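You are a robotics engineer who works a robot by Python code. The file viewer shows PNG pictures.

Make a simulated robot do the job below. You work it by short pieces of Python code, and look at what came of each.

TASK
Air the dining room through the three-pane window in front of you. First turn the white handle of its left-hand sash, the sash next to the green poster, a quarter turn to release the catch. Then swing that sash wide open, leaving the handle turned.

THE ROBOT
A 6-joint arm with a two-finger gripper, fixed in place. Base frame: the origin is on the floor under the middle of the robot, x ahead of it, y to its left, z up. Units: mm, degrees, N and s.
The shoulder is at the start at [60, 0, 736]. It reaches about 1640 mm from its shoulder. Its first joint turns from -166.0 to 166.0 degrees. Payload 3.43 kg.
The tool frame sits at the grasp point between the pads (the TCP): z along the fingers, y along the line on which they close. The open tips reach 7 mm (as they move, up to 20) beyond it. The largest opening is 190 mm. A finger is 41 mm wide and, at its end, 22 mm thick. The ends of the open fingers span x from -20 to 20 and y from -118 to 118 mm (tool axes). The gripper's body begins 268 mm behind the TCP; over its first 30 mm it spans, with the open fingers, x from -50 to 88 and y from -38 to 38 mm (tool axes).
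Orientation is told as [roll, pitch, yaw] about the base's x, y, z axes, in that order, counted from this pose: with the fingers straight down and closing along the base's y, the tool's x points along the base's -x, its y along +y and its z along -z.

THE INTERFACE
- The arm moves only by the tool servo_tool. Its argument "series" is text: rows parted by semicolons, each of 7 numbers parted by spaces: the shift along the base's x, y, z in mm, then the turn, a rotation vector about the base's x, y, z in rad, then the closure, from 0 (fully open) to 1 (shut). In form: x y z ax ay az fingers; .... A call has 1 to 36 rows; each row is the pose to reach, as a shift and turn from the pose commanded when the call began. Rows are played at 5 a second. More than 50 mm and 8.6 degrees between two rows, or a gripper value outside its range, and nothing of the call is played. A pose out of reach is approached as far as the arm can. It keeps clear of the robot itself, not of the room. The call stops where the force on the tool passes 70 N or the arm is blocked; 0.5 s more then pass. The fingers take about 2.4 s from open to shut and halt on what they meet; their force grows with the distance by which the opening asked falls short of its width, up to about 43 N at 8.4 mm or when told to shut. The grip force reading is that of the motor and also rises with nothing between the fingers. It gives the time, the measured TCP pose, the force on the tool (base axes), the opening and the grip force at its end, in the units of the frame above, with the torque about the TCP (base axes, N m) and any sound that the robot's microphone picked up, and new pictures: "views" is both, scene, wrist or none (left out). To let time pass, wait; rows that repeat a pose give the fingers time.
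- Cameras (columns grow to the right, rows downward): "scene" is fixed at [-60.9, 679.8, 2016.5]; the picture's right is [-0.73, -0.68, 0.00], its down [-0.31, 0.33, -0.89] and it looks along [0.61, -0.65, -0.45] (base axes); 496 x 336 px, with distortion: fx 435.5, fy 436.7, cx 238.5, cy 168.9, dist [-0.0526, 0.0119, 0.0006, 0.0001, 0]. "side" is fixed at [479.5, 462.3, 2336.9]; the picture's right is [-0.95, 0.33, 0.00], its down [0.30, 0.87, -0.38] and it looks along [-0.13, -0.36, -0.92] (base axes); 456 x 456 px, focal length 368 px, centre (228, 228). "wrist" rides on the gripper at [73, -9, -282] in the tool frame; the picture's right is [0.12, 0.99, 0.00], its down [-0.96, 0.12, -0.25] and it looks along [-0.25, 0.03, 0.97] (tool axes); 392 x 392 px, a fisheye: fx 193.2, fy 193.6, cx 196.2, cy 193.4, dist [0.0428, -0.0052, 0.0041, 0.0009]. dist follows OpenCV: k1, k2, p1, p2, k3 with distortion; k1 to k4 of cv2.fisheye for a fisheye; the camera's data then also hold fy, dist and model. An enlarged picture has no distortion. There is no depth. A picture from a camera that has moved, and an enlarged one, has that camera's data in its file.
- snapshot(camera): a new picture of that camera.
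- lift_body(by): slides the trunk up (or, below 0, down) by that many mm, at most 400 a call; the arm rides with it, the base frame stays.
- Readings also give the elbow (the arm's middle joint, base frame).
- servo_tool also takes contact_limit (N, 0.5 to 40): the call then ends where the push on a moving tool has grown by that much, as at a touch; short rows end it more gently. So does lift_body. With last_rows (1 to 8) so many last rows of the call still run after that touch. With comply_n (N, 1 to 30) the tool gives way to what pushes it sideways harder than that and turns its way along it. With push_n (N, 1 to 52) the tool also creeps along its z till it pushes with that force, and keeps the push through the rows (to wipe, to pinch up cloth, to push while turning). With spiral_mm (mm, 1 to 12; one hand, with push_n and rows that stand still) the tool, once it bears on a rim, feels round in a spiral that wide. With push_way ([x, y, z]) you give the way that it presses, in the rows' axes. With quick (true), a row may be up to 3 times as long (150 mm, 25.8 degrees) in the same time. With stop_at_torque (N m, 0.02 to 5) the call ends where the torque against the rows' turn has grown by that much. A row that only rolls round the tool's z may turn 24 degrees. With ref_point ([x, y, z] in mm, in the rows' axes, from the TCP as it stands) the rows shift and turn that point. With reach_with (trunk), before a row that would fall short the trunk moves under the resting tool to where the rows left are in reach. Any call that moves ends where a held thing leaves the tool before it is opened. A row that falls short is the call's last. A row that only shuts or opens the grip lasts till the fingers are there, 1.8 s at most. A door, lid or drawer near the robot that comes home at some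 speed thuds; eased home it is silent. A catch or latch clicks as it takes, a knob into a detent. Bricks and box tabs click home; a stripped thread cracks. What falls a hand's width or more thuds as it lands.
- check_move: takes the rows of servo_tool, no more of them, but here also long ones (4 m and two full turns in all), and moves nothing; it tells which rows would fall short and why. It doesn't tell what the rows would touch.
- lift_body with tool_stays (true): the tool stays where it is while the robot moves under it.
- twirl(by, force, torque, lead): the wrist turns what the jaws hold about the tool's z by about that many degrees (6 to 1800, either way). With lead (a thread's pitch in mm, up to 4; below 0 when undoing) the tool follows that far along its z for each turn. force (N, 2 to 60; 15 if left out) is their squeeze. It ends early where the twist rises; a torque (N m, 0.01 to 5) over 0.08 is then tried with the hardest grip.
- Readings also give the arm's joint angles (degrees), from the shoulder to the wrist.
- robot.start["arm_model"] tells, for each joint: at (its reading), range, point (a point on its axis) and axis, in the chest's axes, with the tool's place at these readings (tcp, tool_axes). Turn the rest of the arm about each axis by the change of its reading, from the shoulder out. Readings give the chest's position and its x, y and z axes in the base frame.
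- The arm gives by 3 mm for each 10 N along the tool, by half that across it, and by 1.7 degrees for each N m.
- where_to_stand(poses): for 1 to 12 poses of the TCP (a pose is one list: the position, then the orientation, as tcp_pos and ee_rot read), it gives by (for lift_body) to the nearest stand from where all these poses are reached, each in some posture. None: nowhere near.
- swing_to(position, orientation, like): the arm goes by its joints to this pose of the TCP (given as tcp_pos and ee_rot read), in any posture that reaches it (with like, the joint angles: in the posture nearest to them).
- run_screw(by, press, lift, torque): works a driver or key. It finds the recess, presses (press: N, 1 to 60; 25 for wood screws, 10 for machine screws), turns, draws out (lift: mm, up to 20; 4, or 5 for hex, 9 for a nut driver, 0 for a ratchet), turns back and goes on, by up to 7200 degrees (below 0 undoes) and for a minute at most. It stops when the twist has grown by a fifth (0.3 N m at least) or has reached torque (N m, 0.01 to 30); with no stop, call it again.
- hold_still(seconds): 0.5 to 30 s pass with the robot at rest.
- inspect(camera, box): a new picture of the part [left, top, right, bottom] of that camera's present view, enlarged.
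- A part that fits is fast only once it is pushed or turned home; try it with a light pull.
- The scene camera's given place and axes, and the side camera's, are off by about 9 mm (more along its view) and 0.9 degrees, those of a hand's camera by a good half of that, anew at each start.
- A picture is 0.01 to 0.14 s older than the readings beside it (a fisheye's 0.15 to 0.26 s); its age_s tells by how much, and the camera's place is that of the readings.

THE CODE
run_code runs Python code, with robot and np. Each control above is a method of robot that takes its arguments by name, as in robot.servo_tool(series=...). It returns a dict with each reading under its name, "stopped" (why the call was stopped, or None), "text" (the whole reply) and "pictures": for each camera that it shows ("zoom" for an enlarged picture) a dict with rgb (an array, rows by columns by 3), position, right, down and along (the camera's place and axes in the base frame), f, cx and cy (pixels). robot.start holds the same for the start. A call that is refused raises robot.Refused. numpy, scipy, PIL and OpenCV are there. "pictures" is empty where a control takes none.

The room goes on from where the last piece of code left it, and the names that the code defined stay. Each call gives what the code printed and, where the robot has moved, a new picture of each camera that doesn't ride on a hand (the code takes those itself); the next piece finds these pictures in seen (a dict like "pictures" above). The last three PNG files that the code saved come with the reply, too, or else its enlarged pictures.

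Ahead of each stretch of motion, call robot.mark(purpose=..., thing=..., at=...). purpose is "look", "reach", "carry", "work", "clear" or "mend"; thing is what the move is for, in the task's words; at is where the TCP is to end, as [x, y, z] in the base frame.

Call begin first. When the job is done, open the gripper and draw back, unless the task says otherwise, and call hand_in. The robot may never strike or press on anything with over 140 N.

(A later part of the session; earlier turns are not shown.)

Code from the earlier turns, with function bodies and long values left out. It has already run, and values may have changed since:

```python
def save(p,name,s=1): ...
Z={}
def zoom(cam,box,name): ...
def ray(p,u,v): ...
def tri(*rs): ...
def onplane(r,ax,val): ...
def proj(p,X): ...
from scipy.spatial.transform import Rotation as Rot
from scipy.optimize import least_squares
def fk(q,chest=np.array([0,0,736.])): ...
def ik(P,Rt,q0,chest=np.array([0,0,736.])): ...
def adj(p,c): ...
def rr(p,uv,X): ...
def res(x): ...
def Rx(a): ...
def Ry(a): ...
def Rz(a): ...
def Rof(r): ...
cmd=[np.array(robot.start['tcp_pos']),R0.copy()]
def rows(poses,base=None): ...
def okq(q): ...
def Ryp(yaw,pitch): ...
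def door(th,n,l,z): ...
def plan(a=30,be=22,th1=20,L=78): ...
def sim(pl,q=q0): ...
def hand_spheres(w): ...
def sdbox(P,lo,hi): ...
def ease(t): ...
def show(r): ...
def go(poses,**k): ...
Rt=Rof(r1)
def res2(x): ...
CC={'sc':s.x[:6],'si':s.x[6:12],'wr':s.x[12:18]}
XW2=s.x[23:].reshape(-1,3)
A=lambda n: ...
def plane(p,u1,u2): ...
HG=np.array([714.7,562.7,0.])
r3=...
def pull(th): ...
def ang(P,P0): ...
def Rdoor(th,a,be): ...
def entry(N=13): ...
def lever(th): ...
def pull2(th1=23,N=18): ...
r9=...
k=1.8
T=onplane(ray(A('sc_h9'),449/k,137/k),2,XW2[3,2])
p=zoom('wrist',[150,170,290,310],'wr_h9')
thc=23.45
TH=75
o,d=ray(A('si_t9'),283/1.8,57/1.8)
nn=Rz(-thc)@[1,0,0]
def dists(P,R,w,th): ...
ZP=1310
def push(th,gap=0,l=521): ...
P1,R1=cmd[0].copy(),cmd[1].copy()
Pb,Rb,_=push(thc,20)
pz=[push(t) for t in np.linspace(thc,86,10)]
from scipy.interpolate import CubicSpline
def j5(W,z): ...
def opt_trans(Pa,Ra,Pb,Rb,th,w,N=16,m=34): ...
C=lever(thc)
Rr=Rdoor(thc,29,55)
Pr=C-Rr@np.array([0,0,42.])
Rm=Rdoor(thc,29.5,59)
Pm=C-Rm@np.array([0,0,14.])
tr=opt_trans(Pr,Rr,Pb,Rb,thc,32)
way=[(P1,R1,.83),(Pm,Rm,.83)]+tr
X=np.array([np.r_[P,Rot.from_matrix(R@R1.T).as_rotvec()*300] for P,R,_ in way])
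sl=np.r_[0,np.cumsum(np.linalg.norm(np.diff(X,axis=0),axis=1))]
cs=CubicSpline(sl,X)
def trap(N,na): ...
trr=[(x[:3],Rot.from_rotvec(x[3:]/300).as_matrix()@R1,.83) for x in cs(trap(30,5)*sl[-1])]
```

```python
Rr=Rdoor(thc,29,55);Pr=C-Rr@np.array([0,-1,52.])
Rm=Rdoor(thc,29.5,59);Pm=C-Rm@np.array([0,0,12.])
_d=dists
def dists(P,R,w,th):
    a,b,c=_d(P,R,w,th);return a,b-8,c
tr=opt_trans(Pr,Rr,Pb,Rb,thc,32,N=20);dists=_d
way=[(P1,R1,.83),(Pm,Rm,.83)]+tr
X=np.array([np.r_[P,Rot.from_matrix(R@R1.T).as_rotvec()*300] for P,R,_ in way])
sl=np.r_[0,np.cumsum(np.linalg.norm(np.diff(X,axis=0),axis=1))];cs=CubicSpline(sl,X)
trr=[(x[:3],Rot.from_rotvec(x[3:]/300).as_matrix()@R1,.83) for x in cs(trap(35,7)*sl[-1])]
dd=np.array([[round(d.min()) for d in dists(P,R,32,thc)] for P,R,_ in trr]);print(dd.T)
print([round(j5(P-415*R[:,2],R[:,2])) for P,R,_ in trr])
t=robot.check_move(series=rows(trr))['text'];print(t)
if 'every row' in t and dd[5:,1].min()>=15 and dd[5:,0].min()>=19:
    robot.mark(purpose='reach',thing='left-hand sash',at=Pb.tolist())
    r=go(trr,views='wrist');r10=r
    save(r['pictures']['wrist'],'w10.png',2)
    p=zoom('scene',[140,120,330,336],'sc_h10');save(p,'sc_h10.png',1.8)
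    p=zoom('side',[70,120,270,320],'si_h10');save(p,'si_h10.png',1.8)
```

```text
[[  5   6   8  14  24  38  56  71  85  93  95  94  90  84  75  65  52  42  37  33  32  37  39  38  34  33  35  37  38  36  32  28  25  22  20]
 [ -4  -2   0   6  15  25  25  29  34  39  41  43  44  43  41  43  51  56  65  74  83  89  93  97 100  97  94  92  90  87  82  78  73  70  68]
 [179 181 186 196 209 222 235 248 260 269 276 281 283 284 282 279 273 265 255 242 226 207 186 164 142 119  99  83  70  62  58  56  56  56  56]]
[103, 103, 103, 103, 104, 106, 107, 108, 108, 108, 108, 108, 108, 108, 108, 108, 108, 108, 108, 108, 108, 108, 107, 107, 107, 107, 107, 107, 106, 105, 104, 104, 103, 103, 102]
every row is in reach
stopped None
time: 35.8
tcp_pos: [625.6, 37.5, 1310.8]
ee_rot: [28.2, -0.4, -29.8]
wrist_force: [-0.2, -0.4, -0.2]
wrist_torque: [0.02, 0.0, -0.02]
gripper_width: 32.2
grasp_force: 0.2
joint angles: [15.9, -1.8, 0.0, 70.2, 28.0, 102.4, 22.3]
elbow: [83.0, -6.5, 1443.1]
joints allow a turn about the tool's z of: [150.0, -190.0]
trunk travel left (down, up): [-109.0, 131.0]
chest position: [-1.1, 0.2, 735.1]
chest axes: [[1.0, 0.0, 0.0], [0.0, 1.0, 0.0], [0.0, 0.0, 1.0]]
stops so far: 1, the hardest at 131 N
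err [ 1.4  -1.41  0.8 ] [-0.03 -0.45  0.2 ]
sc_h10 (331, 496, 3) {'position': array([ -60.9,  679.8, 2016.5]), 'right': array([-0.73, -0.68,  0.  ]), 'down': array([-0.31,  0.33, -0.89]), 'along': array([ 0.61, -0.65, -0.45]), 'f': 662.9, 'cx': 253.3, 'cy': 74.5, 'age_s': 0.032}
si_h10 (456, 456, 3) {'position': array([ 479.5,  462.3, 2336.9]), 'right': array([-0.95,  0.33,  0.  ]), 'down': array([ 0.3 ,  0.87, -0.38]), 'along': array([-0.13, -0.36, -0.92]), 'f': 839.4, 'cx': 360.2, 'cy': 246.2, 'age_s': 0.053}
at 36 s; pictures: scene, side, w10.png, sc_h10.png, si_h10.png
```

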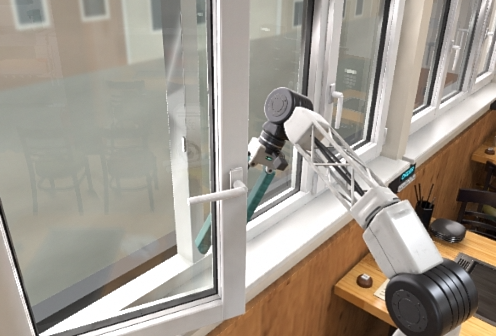

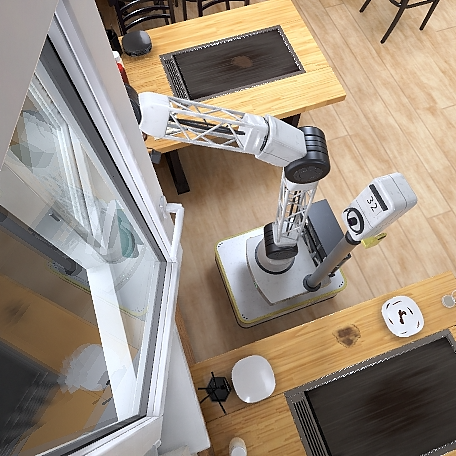

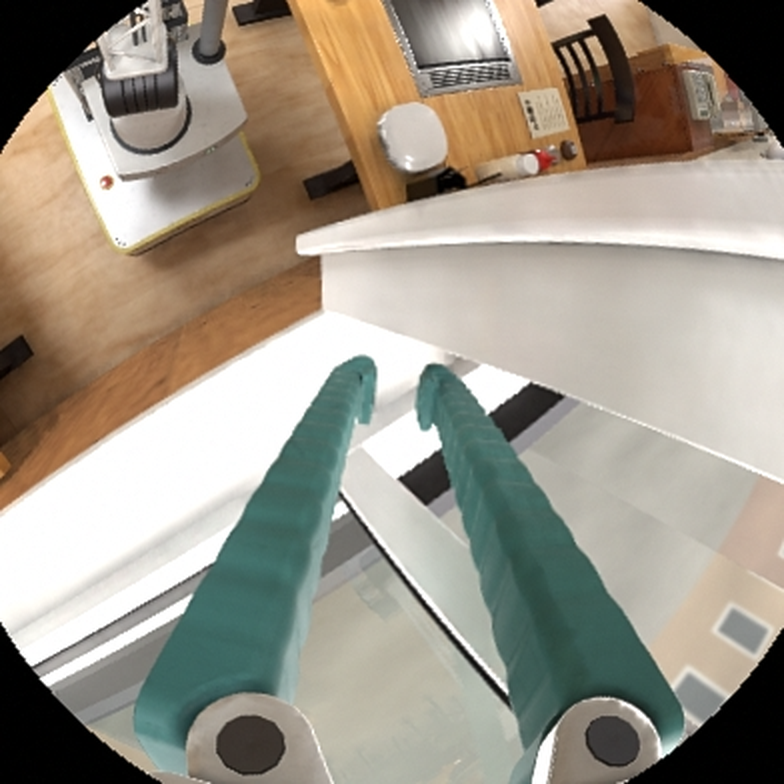

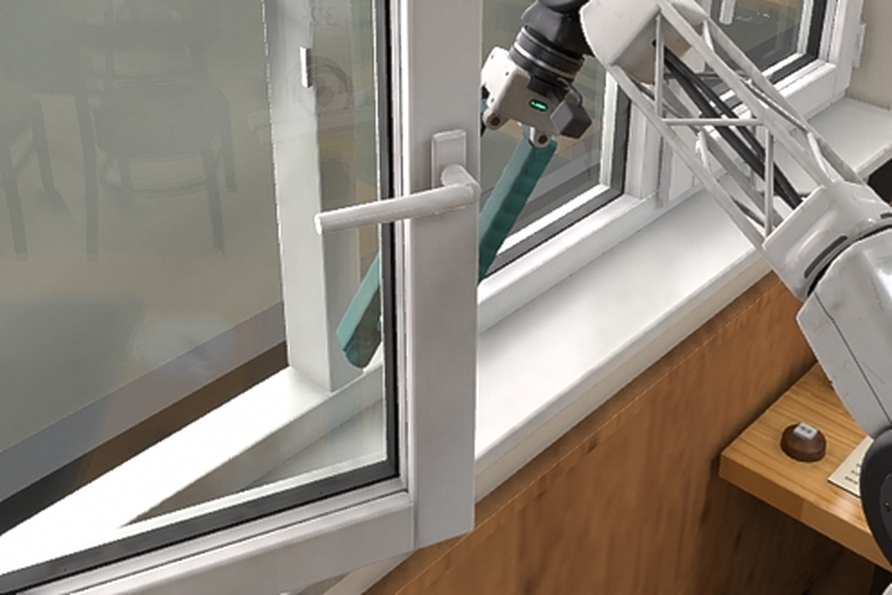

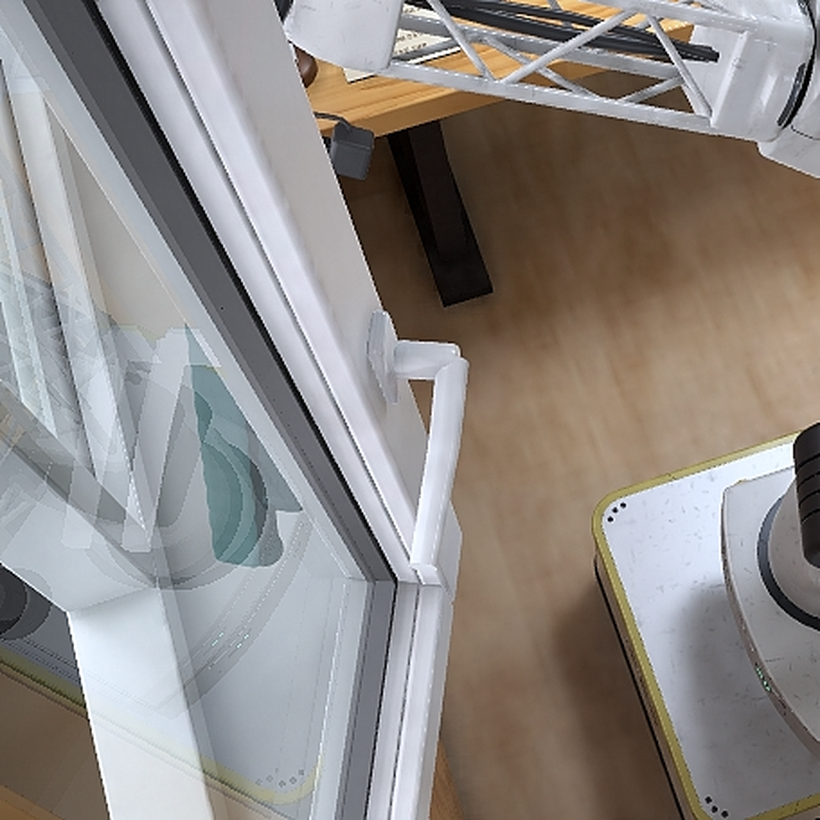

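```python
def Aw(p,R):
    M=R@Rt.T;return adj(p,np.r_[M@CC['wr'][:3],M@CC['wr'][3:]])
w=Aw(r10['pictures']['wrist'],Rof(r10))
todoor=lambda P,th=thc:((P-HG)@Rz(-th)).round(1)
print('lip',todoor(onplane(ray(w,298/2,237/2),2,1165)),todoor(onplane(ray(w,299/2,254/2),2,1165)))
for z in(1175,1183,1191):print(z,todoor(onplane(ray(w,323/2,309/2),2,z)),todoor(onplane(ray(w,321/2,256/2),2,z)))
ths=np.linspace(thc,86,30)
raw=np.array([todoor(push(t,0,518)[0],t) for t in ths])
cf=[np.polyfit(ths,raw[:,i],3) for i in (0,1)]
def pushs(t): return door(t,np.polyval(cf[0],t),-np.polyval(cf[1],t),ZP),push(t)[1],0.83
pz=[pushs(t) for t in ths]
hp,hr=hand_spheres(32)
for t,(P,R,_) in list(zip(ths,pz))[::3]+[(ths[-1],pz[-1])]:
    dd=dists(P,R,32,t)[0];i=dd.argmin()
    print(round(t),todoor(P,t),i,todoor(R@hp[i]+P,t),dd.min().round(1),round(j5(P-415*R[:,2],R[:,2])))
print(robot.check_move(series=rows(pz))['text'])
# things near the sweep
print('chopstick tip',tri(ray(A('si_hinge'),426,137),ray(Aw(Z['wr_l4'],Rof(r3)),300/2,399/2)))
print('reveal',onplane(ray(A('si_hinge'),332,414),2,1125))
```

```text
lip [   3.8 -554.  1165. ] [  21.  -553.1 1165. ]
1175 [  77.2 -531.5 1175. ] [  23.5 -533.1 1175. ]
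1183 [  76.2 -534.1 1183. ] [  23.7 -535.6 1183. ]
1191 [  75.4 -536.6 1191. ] [  24.  -538.1 1191. ]
23 [ 101.7 -512.9 1310. ] 35 [  86.2 -560.  1455.2] -4.0 102
30 [ 102.3 -524.4 1310. ] 3 [  90.9 -498.9 1318.3] 2.9 104
36 [ 104.1 -531.3 1310. ] 3 [  88.5 -508.1 1318.3] 0.5 107
43 [ 106.7 -534.4 1310. ] 3 [  87.3 -514.2 1318.3] -0.7 108
49 [ 109.6 -534.5 1310. ] 3 [  87.1 -517.8 1318.3] -0.9 109
56 [ 112.4 -532.5 1310. ] 3 [  87.4 -519.9 1318.3] -0.6 108
62 [ 114.8 -529.1 1310. ] 3 [  88.  -521.  1318.3] 0.0 106
69 [ 116.4 -525.4 1310. ] 3 [  88.6 -521.9 1318.3] 0.6 102
75 [ 116.7 -522.  1310. ] 3 [  88.7 -523.2 1318.3] 0.7 97
82 [ 115.4 -519.8 1310. ] 3 [  88.  -525.8 1318.3] -0.0 93
86 [ 113.4 -519.5 1310. ] 3 [  86.8 -528.6 1318.3] -1.2 91
every row is in reach
chopstick tip (array([ 547.5,  435.1, 1037.9]), [16.6, 16.6])
reveal [ 657.4  603.4 1125. ]
at 36 s; pictures: scene, side
```

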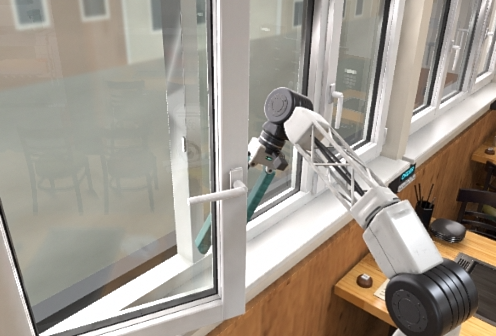

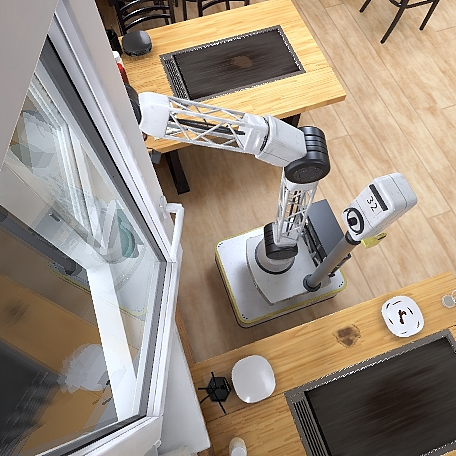

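```python
def pushs(t): return door(t,np.polyval(cf[0],t),-np.polyval(cf[1],t)+np.interp(t,[23,30,43,52,86],[7,4,-1,-5,-6]),ZP),push(t)[1],0.83
pz=[pushs(t) for t in np.linspace(thc,86,32)]
t=robot.check_move(series=rows(pz))['text'];print(t)
if 'every row' in t:
    robot.mark(purpose='work',thing='left-hand sash',at=pz[-1][0].tolist())
    r=go(pz,contact_limit=15,views='wrist');r11=r
    save(r['pictures']['wrist'],'w11.png',2)
    S2={c:robot.snapshot(camera=c)['pictures'][c] for c in('scene','side')}
    save(S2['scene'],'sc11.png',2);save(S2['side'],'si11.png',2)
```

```text
every row is in reach
stopped stopped in row 30: the force on the tool changed by as much as was asked; the commanded pose now lies on the row's line, as far along as the tool got
time: 58.1
tcp_pos: [232.4, 350.3, 1309.1]
ee_rot: [28.3, -0.2, -1.2]
wrist_force: [1.4, -5.5, -1.1]
wrist_torque: [0.07, 0.08, 0.05]
gripper_width: 31.2
grasp_force: 0.0
joint angles: [-42.8, -21.4, 0.0, 85.8, 19.9, 94.7, 49.4]
elbow: [-94.9, -143.2, 1409.2]
joints allow a turn about the tool's z of: [120.0, -220.0]
trunk travel left (down, up): [-110.0, 130.0]
chest position: [-1.1, 0.0, 735.1]
chest axes: [[1.0, 0.0003, 0.0], [-0.0003, 1.0, 0.0002], [0.0, -0.0002, 1.0]]
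stops so far: 1, the hardest at 131 N
stopped in row 30: the force on the tool changed by as much as was asked; the commanded pose now lies on the row's line, as far along as the tool got
err [ 22.05 -63.49  -0.9 ] [ 0.3 -0.2 -3.2]
at 58 s; pictures: scene, side, w11.png, sc11.png, si11.png
```

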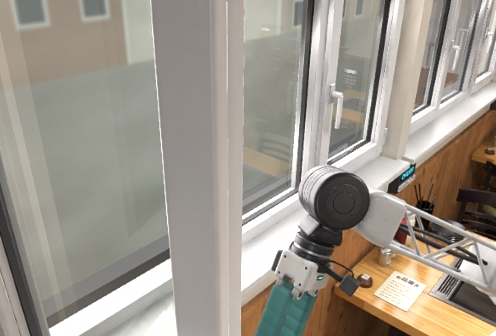

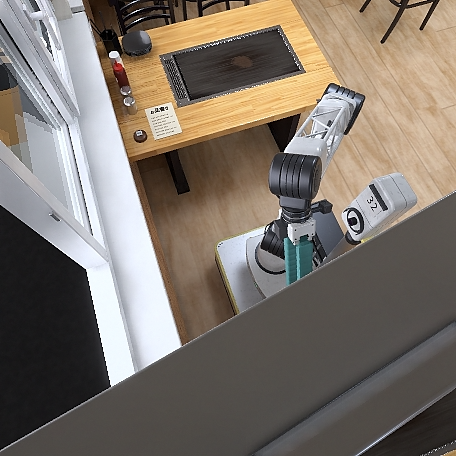

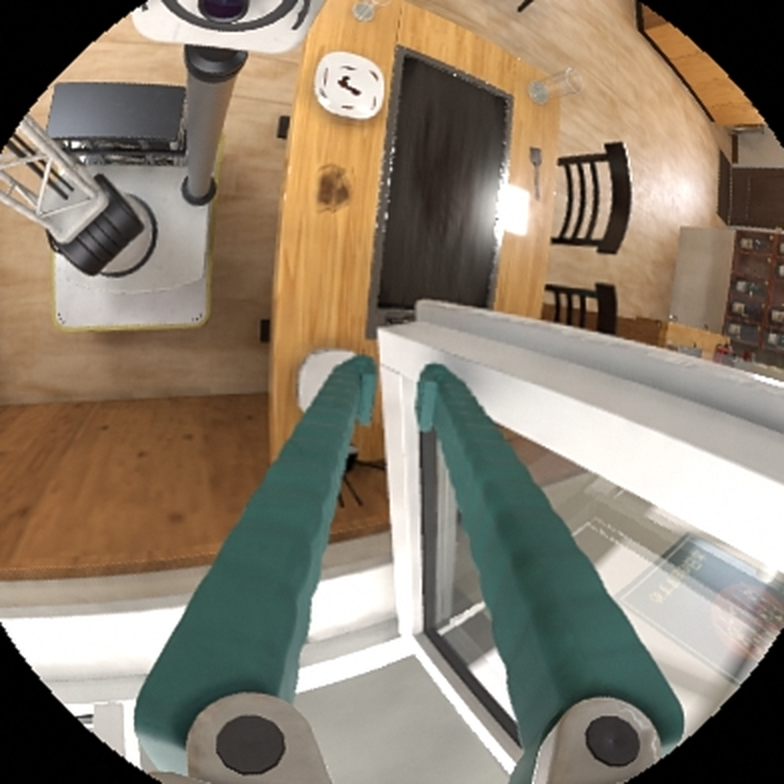

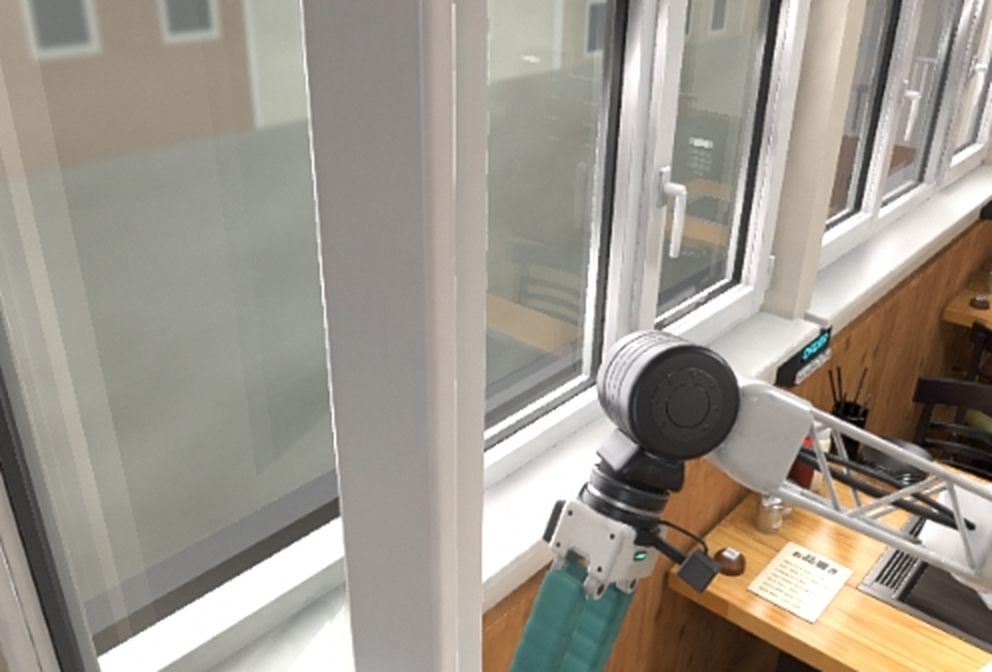

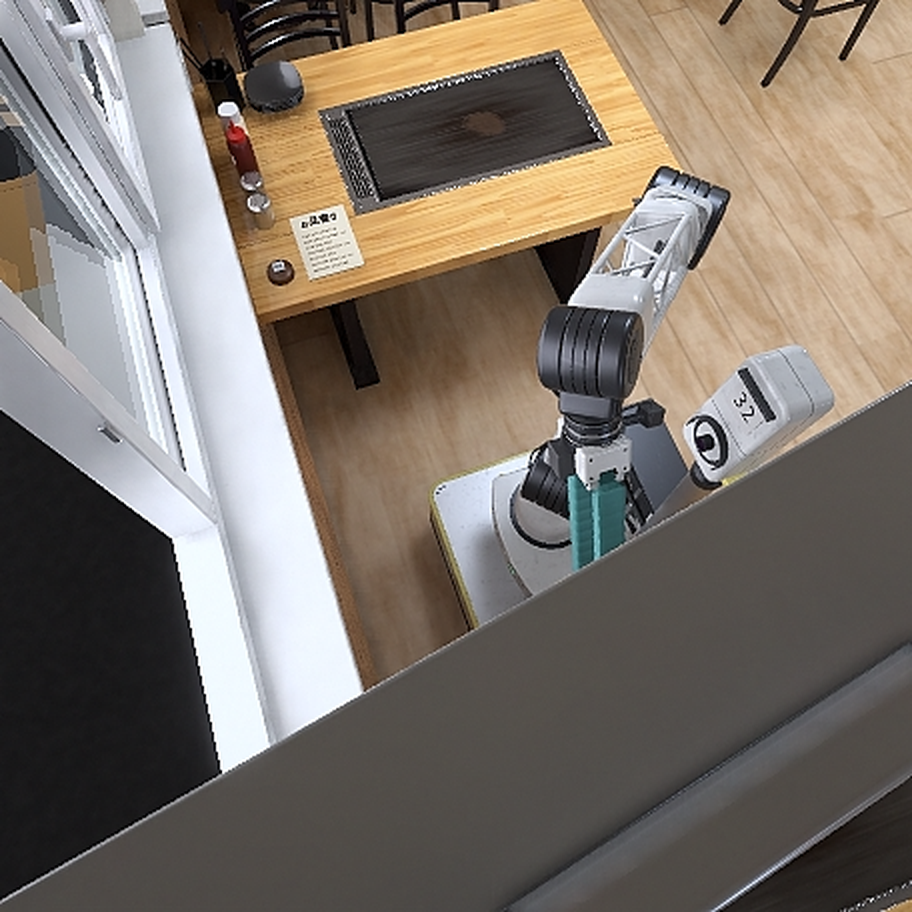

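```python
w=Aw(r11['pictures']['wrist'],Rof(r11))
T=onplane(ray(w,419/2,301/2),2,1165);print('lip corner',T,ang(T,XW2[5]))
T=onplane(ray(w,378/2,327/2),2,1186);print('outer corner',T,ang(T,np.array([790.5,26,1186])))
sc=adj(S2['scene'],CC['sc']);si=adj(S2['side'],CC['si'])
o,d1=ray(si,0,899/2);_,d2=ray(si,912/2,381/2);e=d1/d1[2]-d2/d2[2];print('top edge angle',np.degrees(np.arctan2(abs(e[0]),abs(e[1]))))
p=zoom('wrist',[150,270,290,392],'wr_hinge11');save(p,'wr_hinge11.png',2)
p=zoom('wrist',[170,130,392,330],'wr_e11');save(p,'wr_e11.png',2)
for th in(79,):
    pts=[door(th,-44,527,1569),door(th,-42,407,1567)]
    print(pts,proj(sc,pts),proj(si,pts),proj(w,pts))
```

```text
lip corner [ 168.1  451.9 1165. ] (78.82, -0.6, 0.1)
outer corner [ 198.4  390.9 1186. ] (79.63, 2.1, 0.0)
top edge angle 80.43120658150406
wr_hinge11 (392, 392, 3) {'position': array([ 155.7,  209.6, 1554.5]), 'right': array([-0.1 ,  0.88,  0.47]), 'down': array([ 0.96, -0.04,  0.27]), 'along': array([ 0.26,  0.48, -0.84]), 'f': 307.8, 'cx': 128.2, 'cy': -128.4, 'age_s': 0.204}
wr_e11 (392, 392, 3) {'position': array([ 155.7,  209.6, 1554.5]), 'right': array([-0.1 ,  0.88,  0.47]), 'down': array([ 0.96, -0.04,  0.27]), 'along': array([ 0.26,  0.48, -0.84]), 'f': 148.2, 'cx': 73.9, 'cy': 73.9, 'age_s': 0.204}
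[array([ 188.99,  505.34, 1569.  ]), array([ 307.16,  526.27, 1567.  ])] [[179.76 402.73]
 [106.01 355.74]] [[373.5  341.56]
 [323.77 373.41]] [[416.98 215.72]
 [382.62 289.04]]
at 58 s; pictures: wr_hinge11.png, wr_e11.png
```

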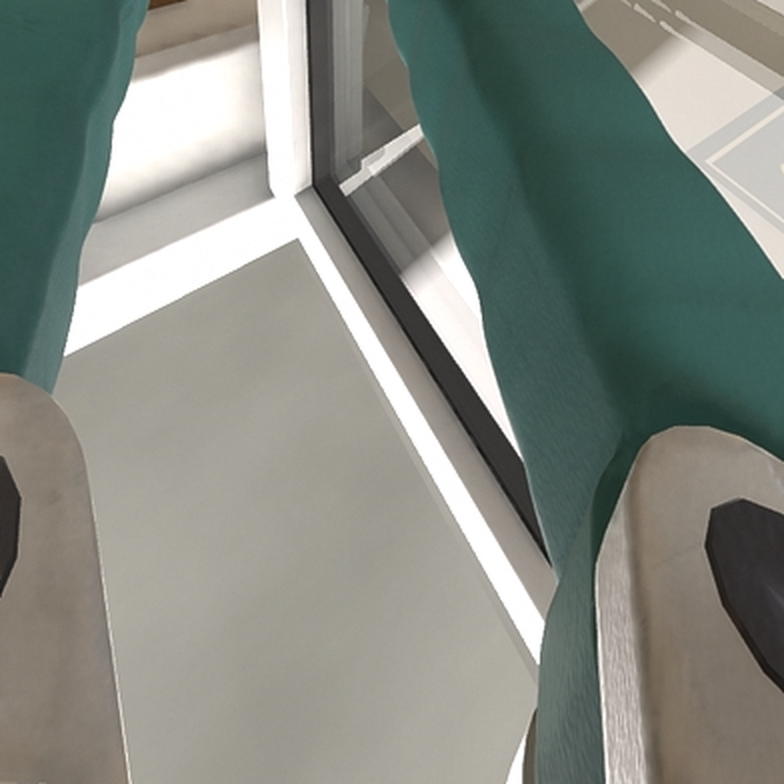

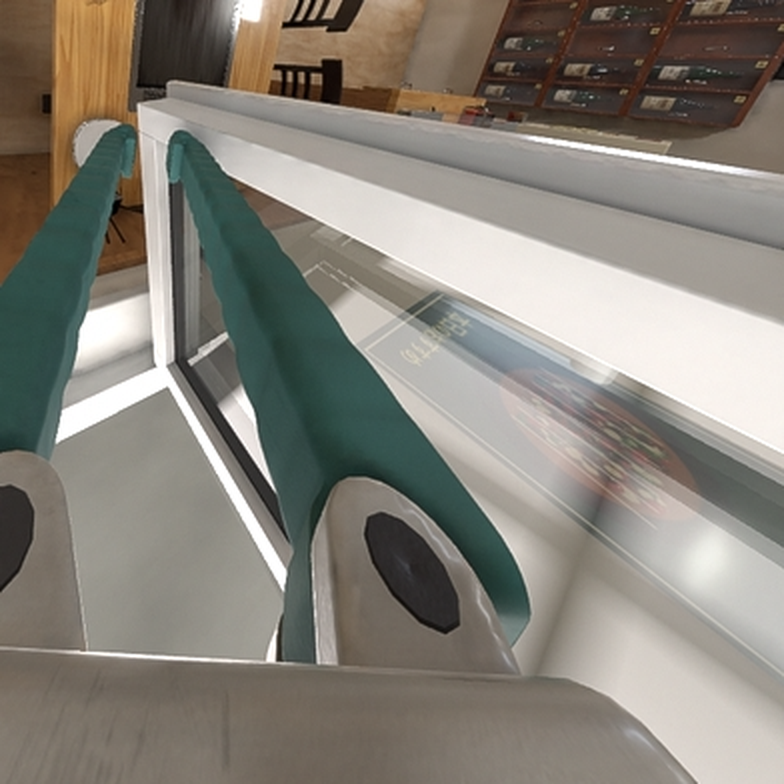

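```python
Pe=np.array([375,185,1325.]);Re=Ryp(68,-54);rv=Rot.from_matrix(Re@cmd[1].T).as_rotvec();N=13
ps=[(cmd[0]+(Pe-cmd[0])*ease(i/N),Rot.from_rotvec(rv*ease(i/N)).as_matrix()@cmd[1],0.83*(1-max(0,(i-3)/(N-3)))) for i in range(1,N+1)]
dd=[round(dists(P,R,190*(1-g),79.5)[0].min()) for P,R,g in ps];print(dd)
sim(ps[::3],np.array(r11['joint angles']))
t=robot.check_move(series=rows(ps))['text'];print(t)
if 'every row' in t and min(dd[3:])>20:
    robot.mark(purpose='clear',thing='left-hand sash',at=Pe.tolist())
    r=go(ps,views='wrist');r12=r
    save(r['pictures']['wrist'],'w12.png',2)
    w=Aw(r['pictures']['wrist'],Rof(r));uv=proj(w,[door(79.5,-42,440,1567)])[0];print(uv)
    b=[int(max(0,min(322,uv[0]-35))),int(max(0,min(322,uv[1]-35)))]
    p=zoom('wrist',b+[b[0]+70,b[1]+70],'wr_h12');save(p,'wr_h12.png',2)
    print(proj(Aw(p,Rof(r)),[door(79.7,-42,407,1567),door(79.7,-44,527,1569)])*2)
```

```text
[8, 17, 31, 41, 55, 70, 86, 102, 117, 130, 139, 143, 141]
[ 235.  348. 1309.] [ 0.02  0.48 -0.88] [-42. -22.   0.  86.  20.  95.  49.] 0.0 wrist [ 228.  150. 1674.] elbow [-102. -145. 1411.]
[ 265.  313. 1313.] [ 0.06  0.5  -0.87] [-31. -23.   0.  87.  24.  96.  43.] 0.0 wrist [ 241.  107. 1672.] elbow [-139. -117. 1407.]
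[ 312.  258. 1318.] [ 0.13  0.52 -0.84] [-12. -23.   0.  88.  30.  99.  33.] 0.0 wrist [ 260.   41. 1668.] elbow [-173.  -48. 1404.]
[ 356.  207. 1323.] [ 0.19  0.54 -0.82] [  4. -23.   0.  88.  34. 102.  26.] 0.0 wrist [ 276.  -17. 1663.] elbow [-169.   18. 1407.]
[ 375.  185. 1325.] [ 0.22  0.54 -0.81] [ 10. -22.   0.  88.  36. 103.  23.] 0.0 wrist [ 284.  -41. 1661.] elbow [-158.   40. 1410.]
every row is in reach
stopped None
time: 61.3
tcp_pos: [374.4, 186.0, 1325.9]
ee_rot: [35.7, 0.2, -21.7]
wrist_force: [0.9, -0.7, -1.6]
wrist_torque: [0.0, 0.07, 0.05]
gripper_width: 189.8
grasp_force: 0.1
joint angles: [10.1, -21.8, 0.0, 87.6, 36.0, 103.2, 23.6]
elbow: [-153.1, 39.1, 1410.9]
joints allow a turn about the tool's z of: [150.0, -190.0]
trunk travel left (down, up): [-110.0, 130.0]
chest position: [-1.1, 0.2, 735.1]
chest axes: [[1.0, 0.0, 0.0], [0.0, 1.0, -0.0001], [0.0, 0.0001, 1.0]]
stops so far: 1, the hardest at 131 N
err [-0.6  1.   0.9] [-0.2  0.3  0.3]
[402.98 109.31]
wr_h12 (392, 392, 3) {'position': array([ 244.3,   52.6, 1549.6]), 'right': array([0.19, 0.79, 0.58]), 'down': array([ 0.88, -0.41,  0.26]), 'along': array([ 0.44,  0.46, -0.77]), 'f': 212.4, 'cx': -63.6, 'cy': 455.1, 'age_s': 0.202}
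[[604.47 668.09]
 [780.15 343.29]]
at 61 s; pictures: scene, side, w12.png, wr_h12.png
```

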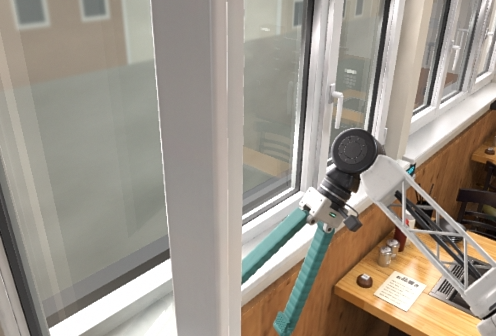

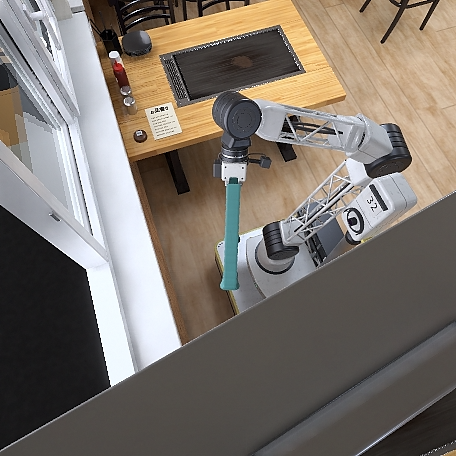

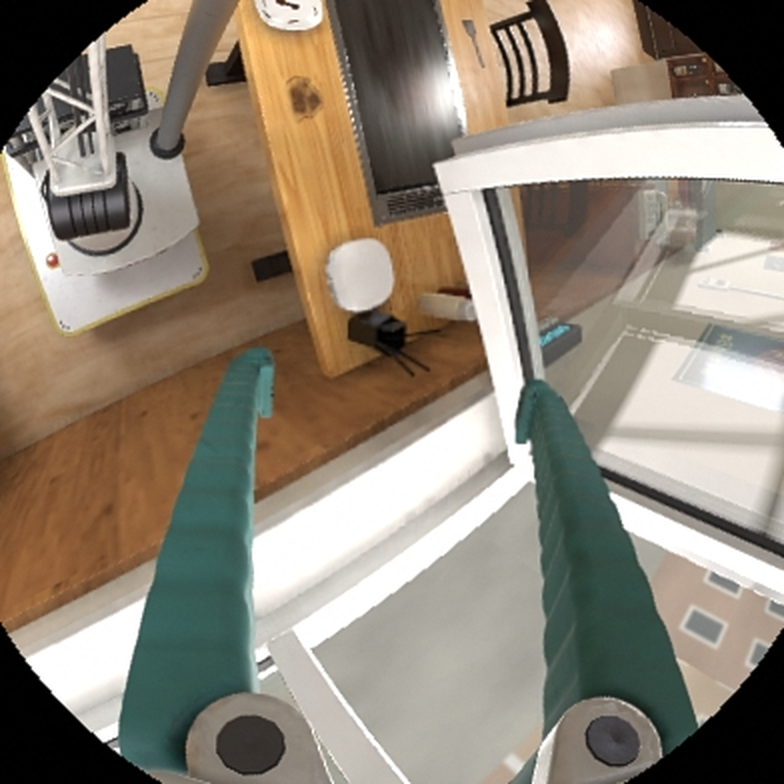

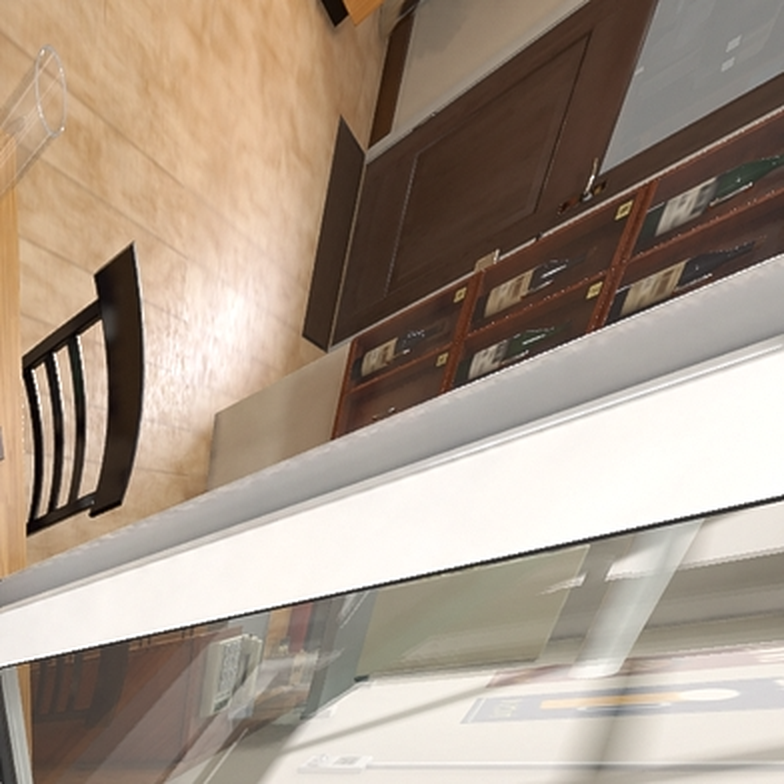

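Request:
hand_in()

```text
Handed in.
```

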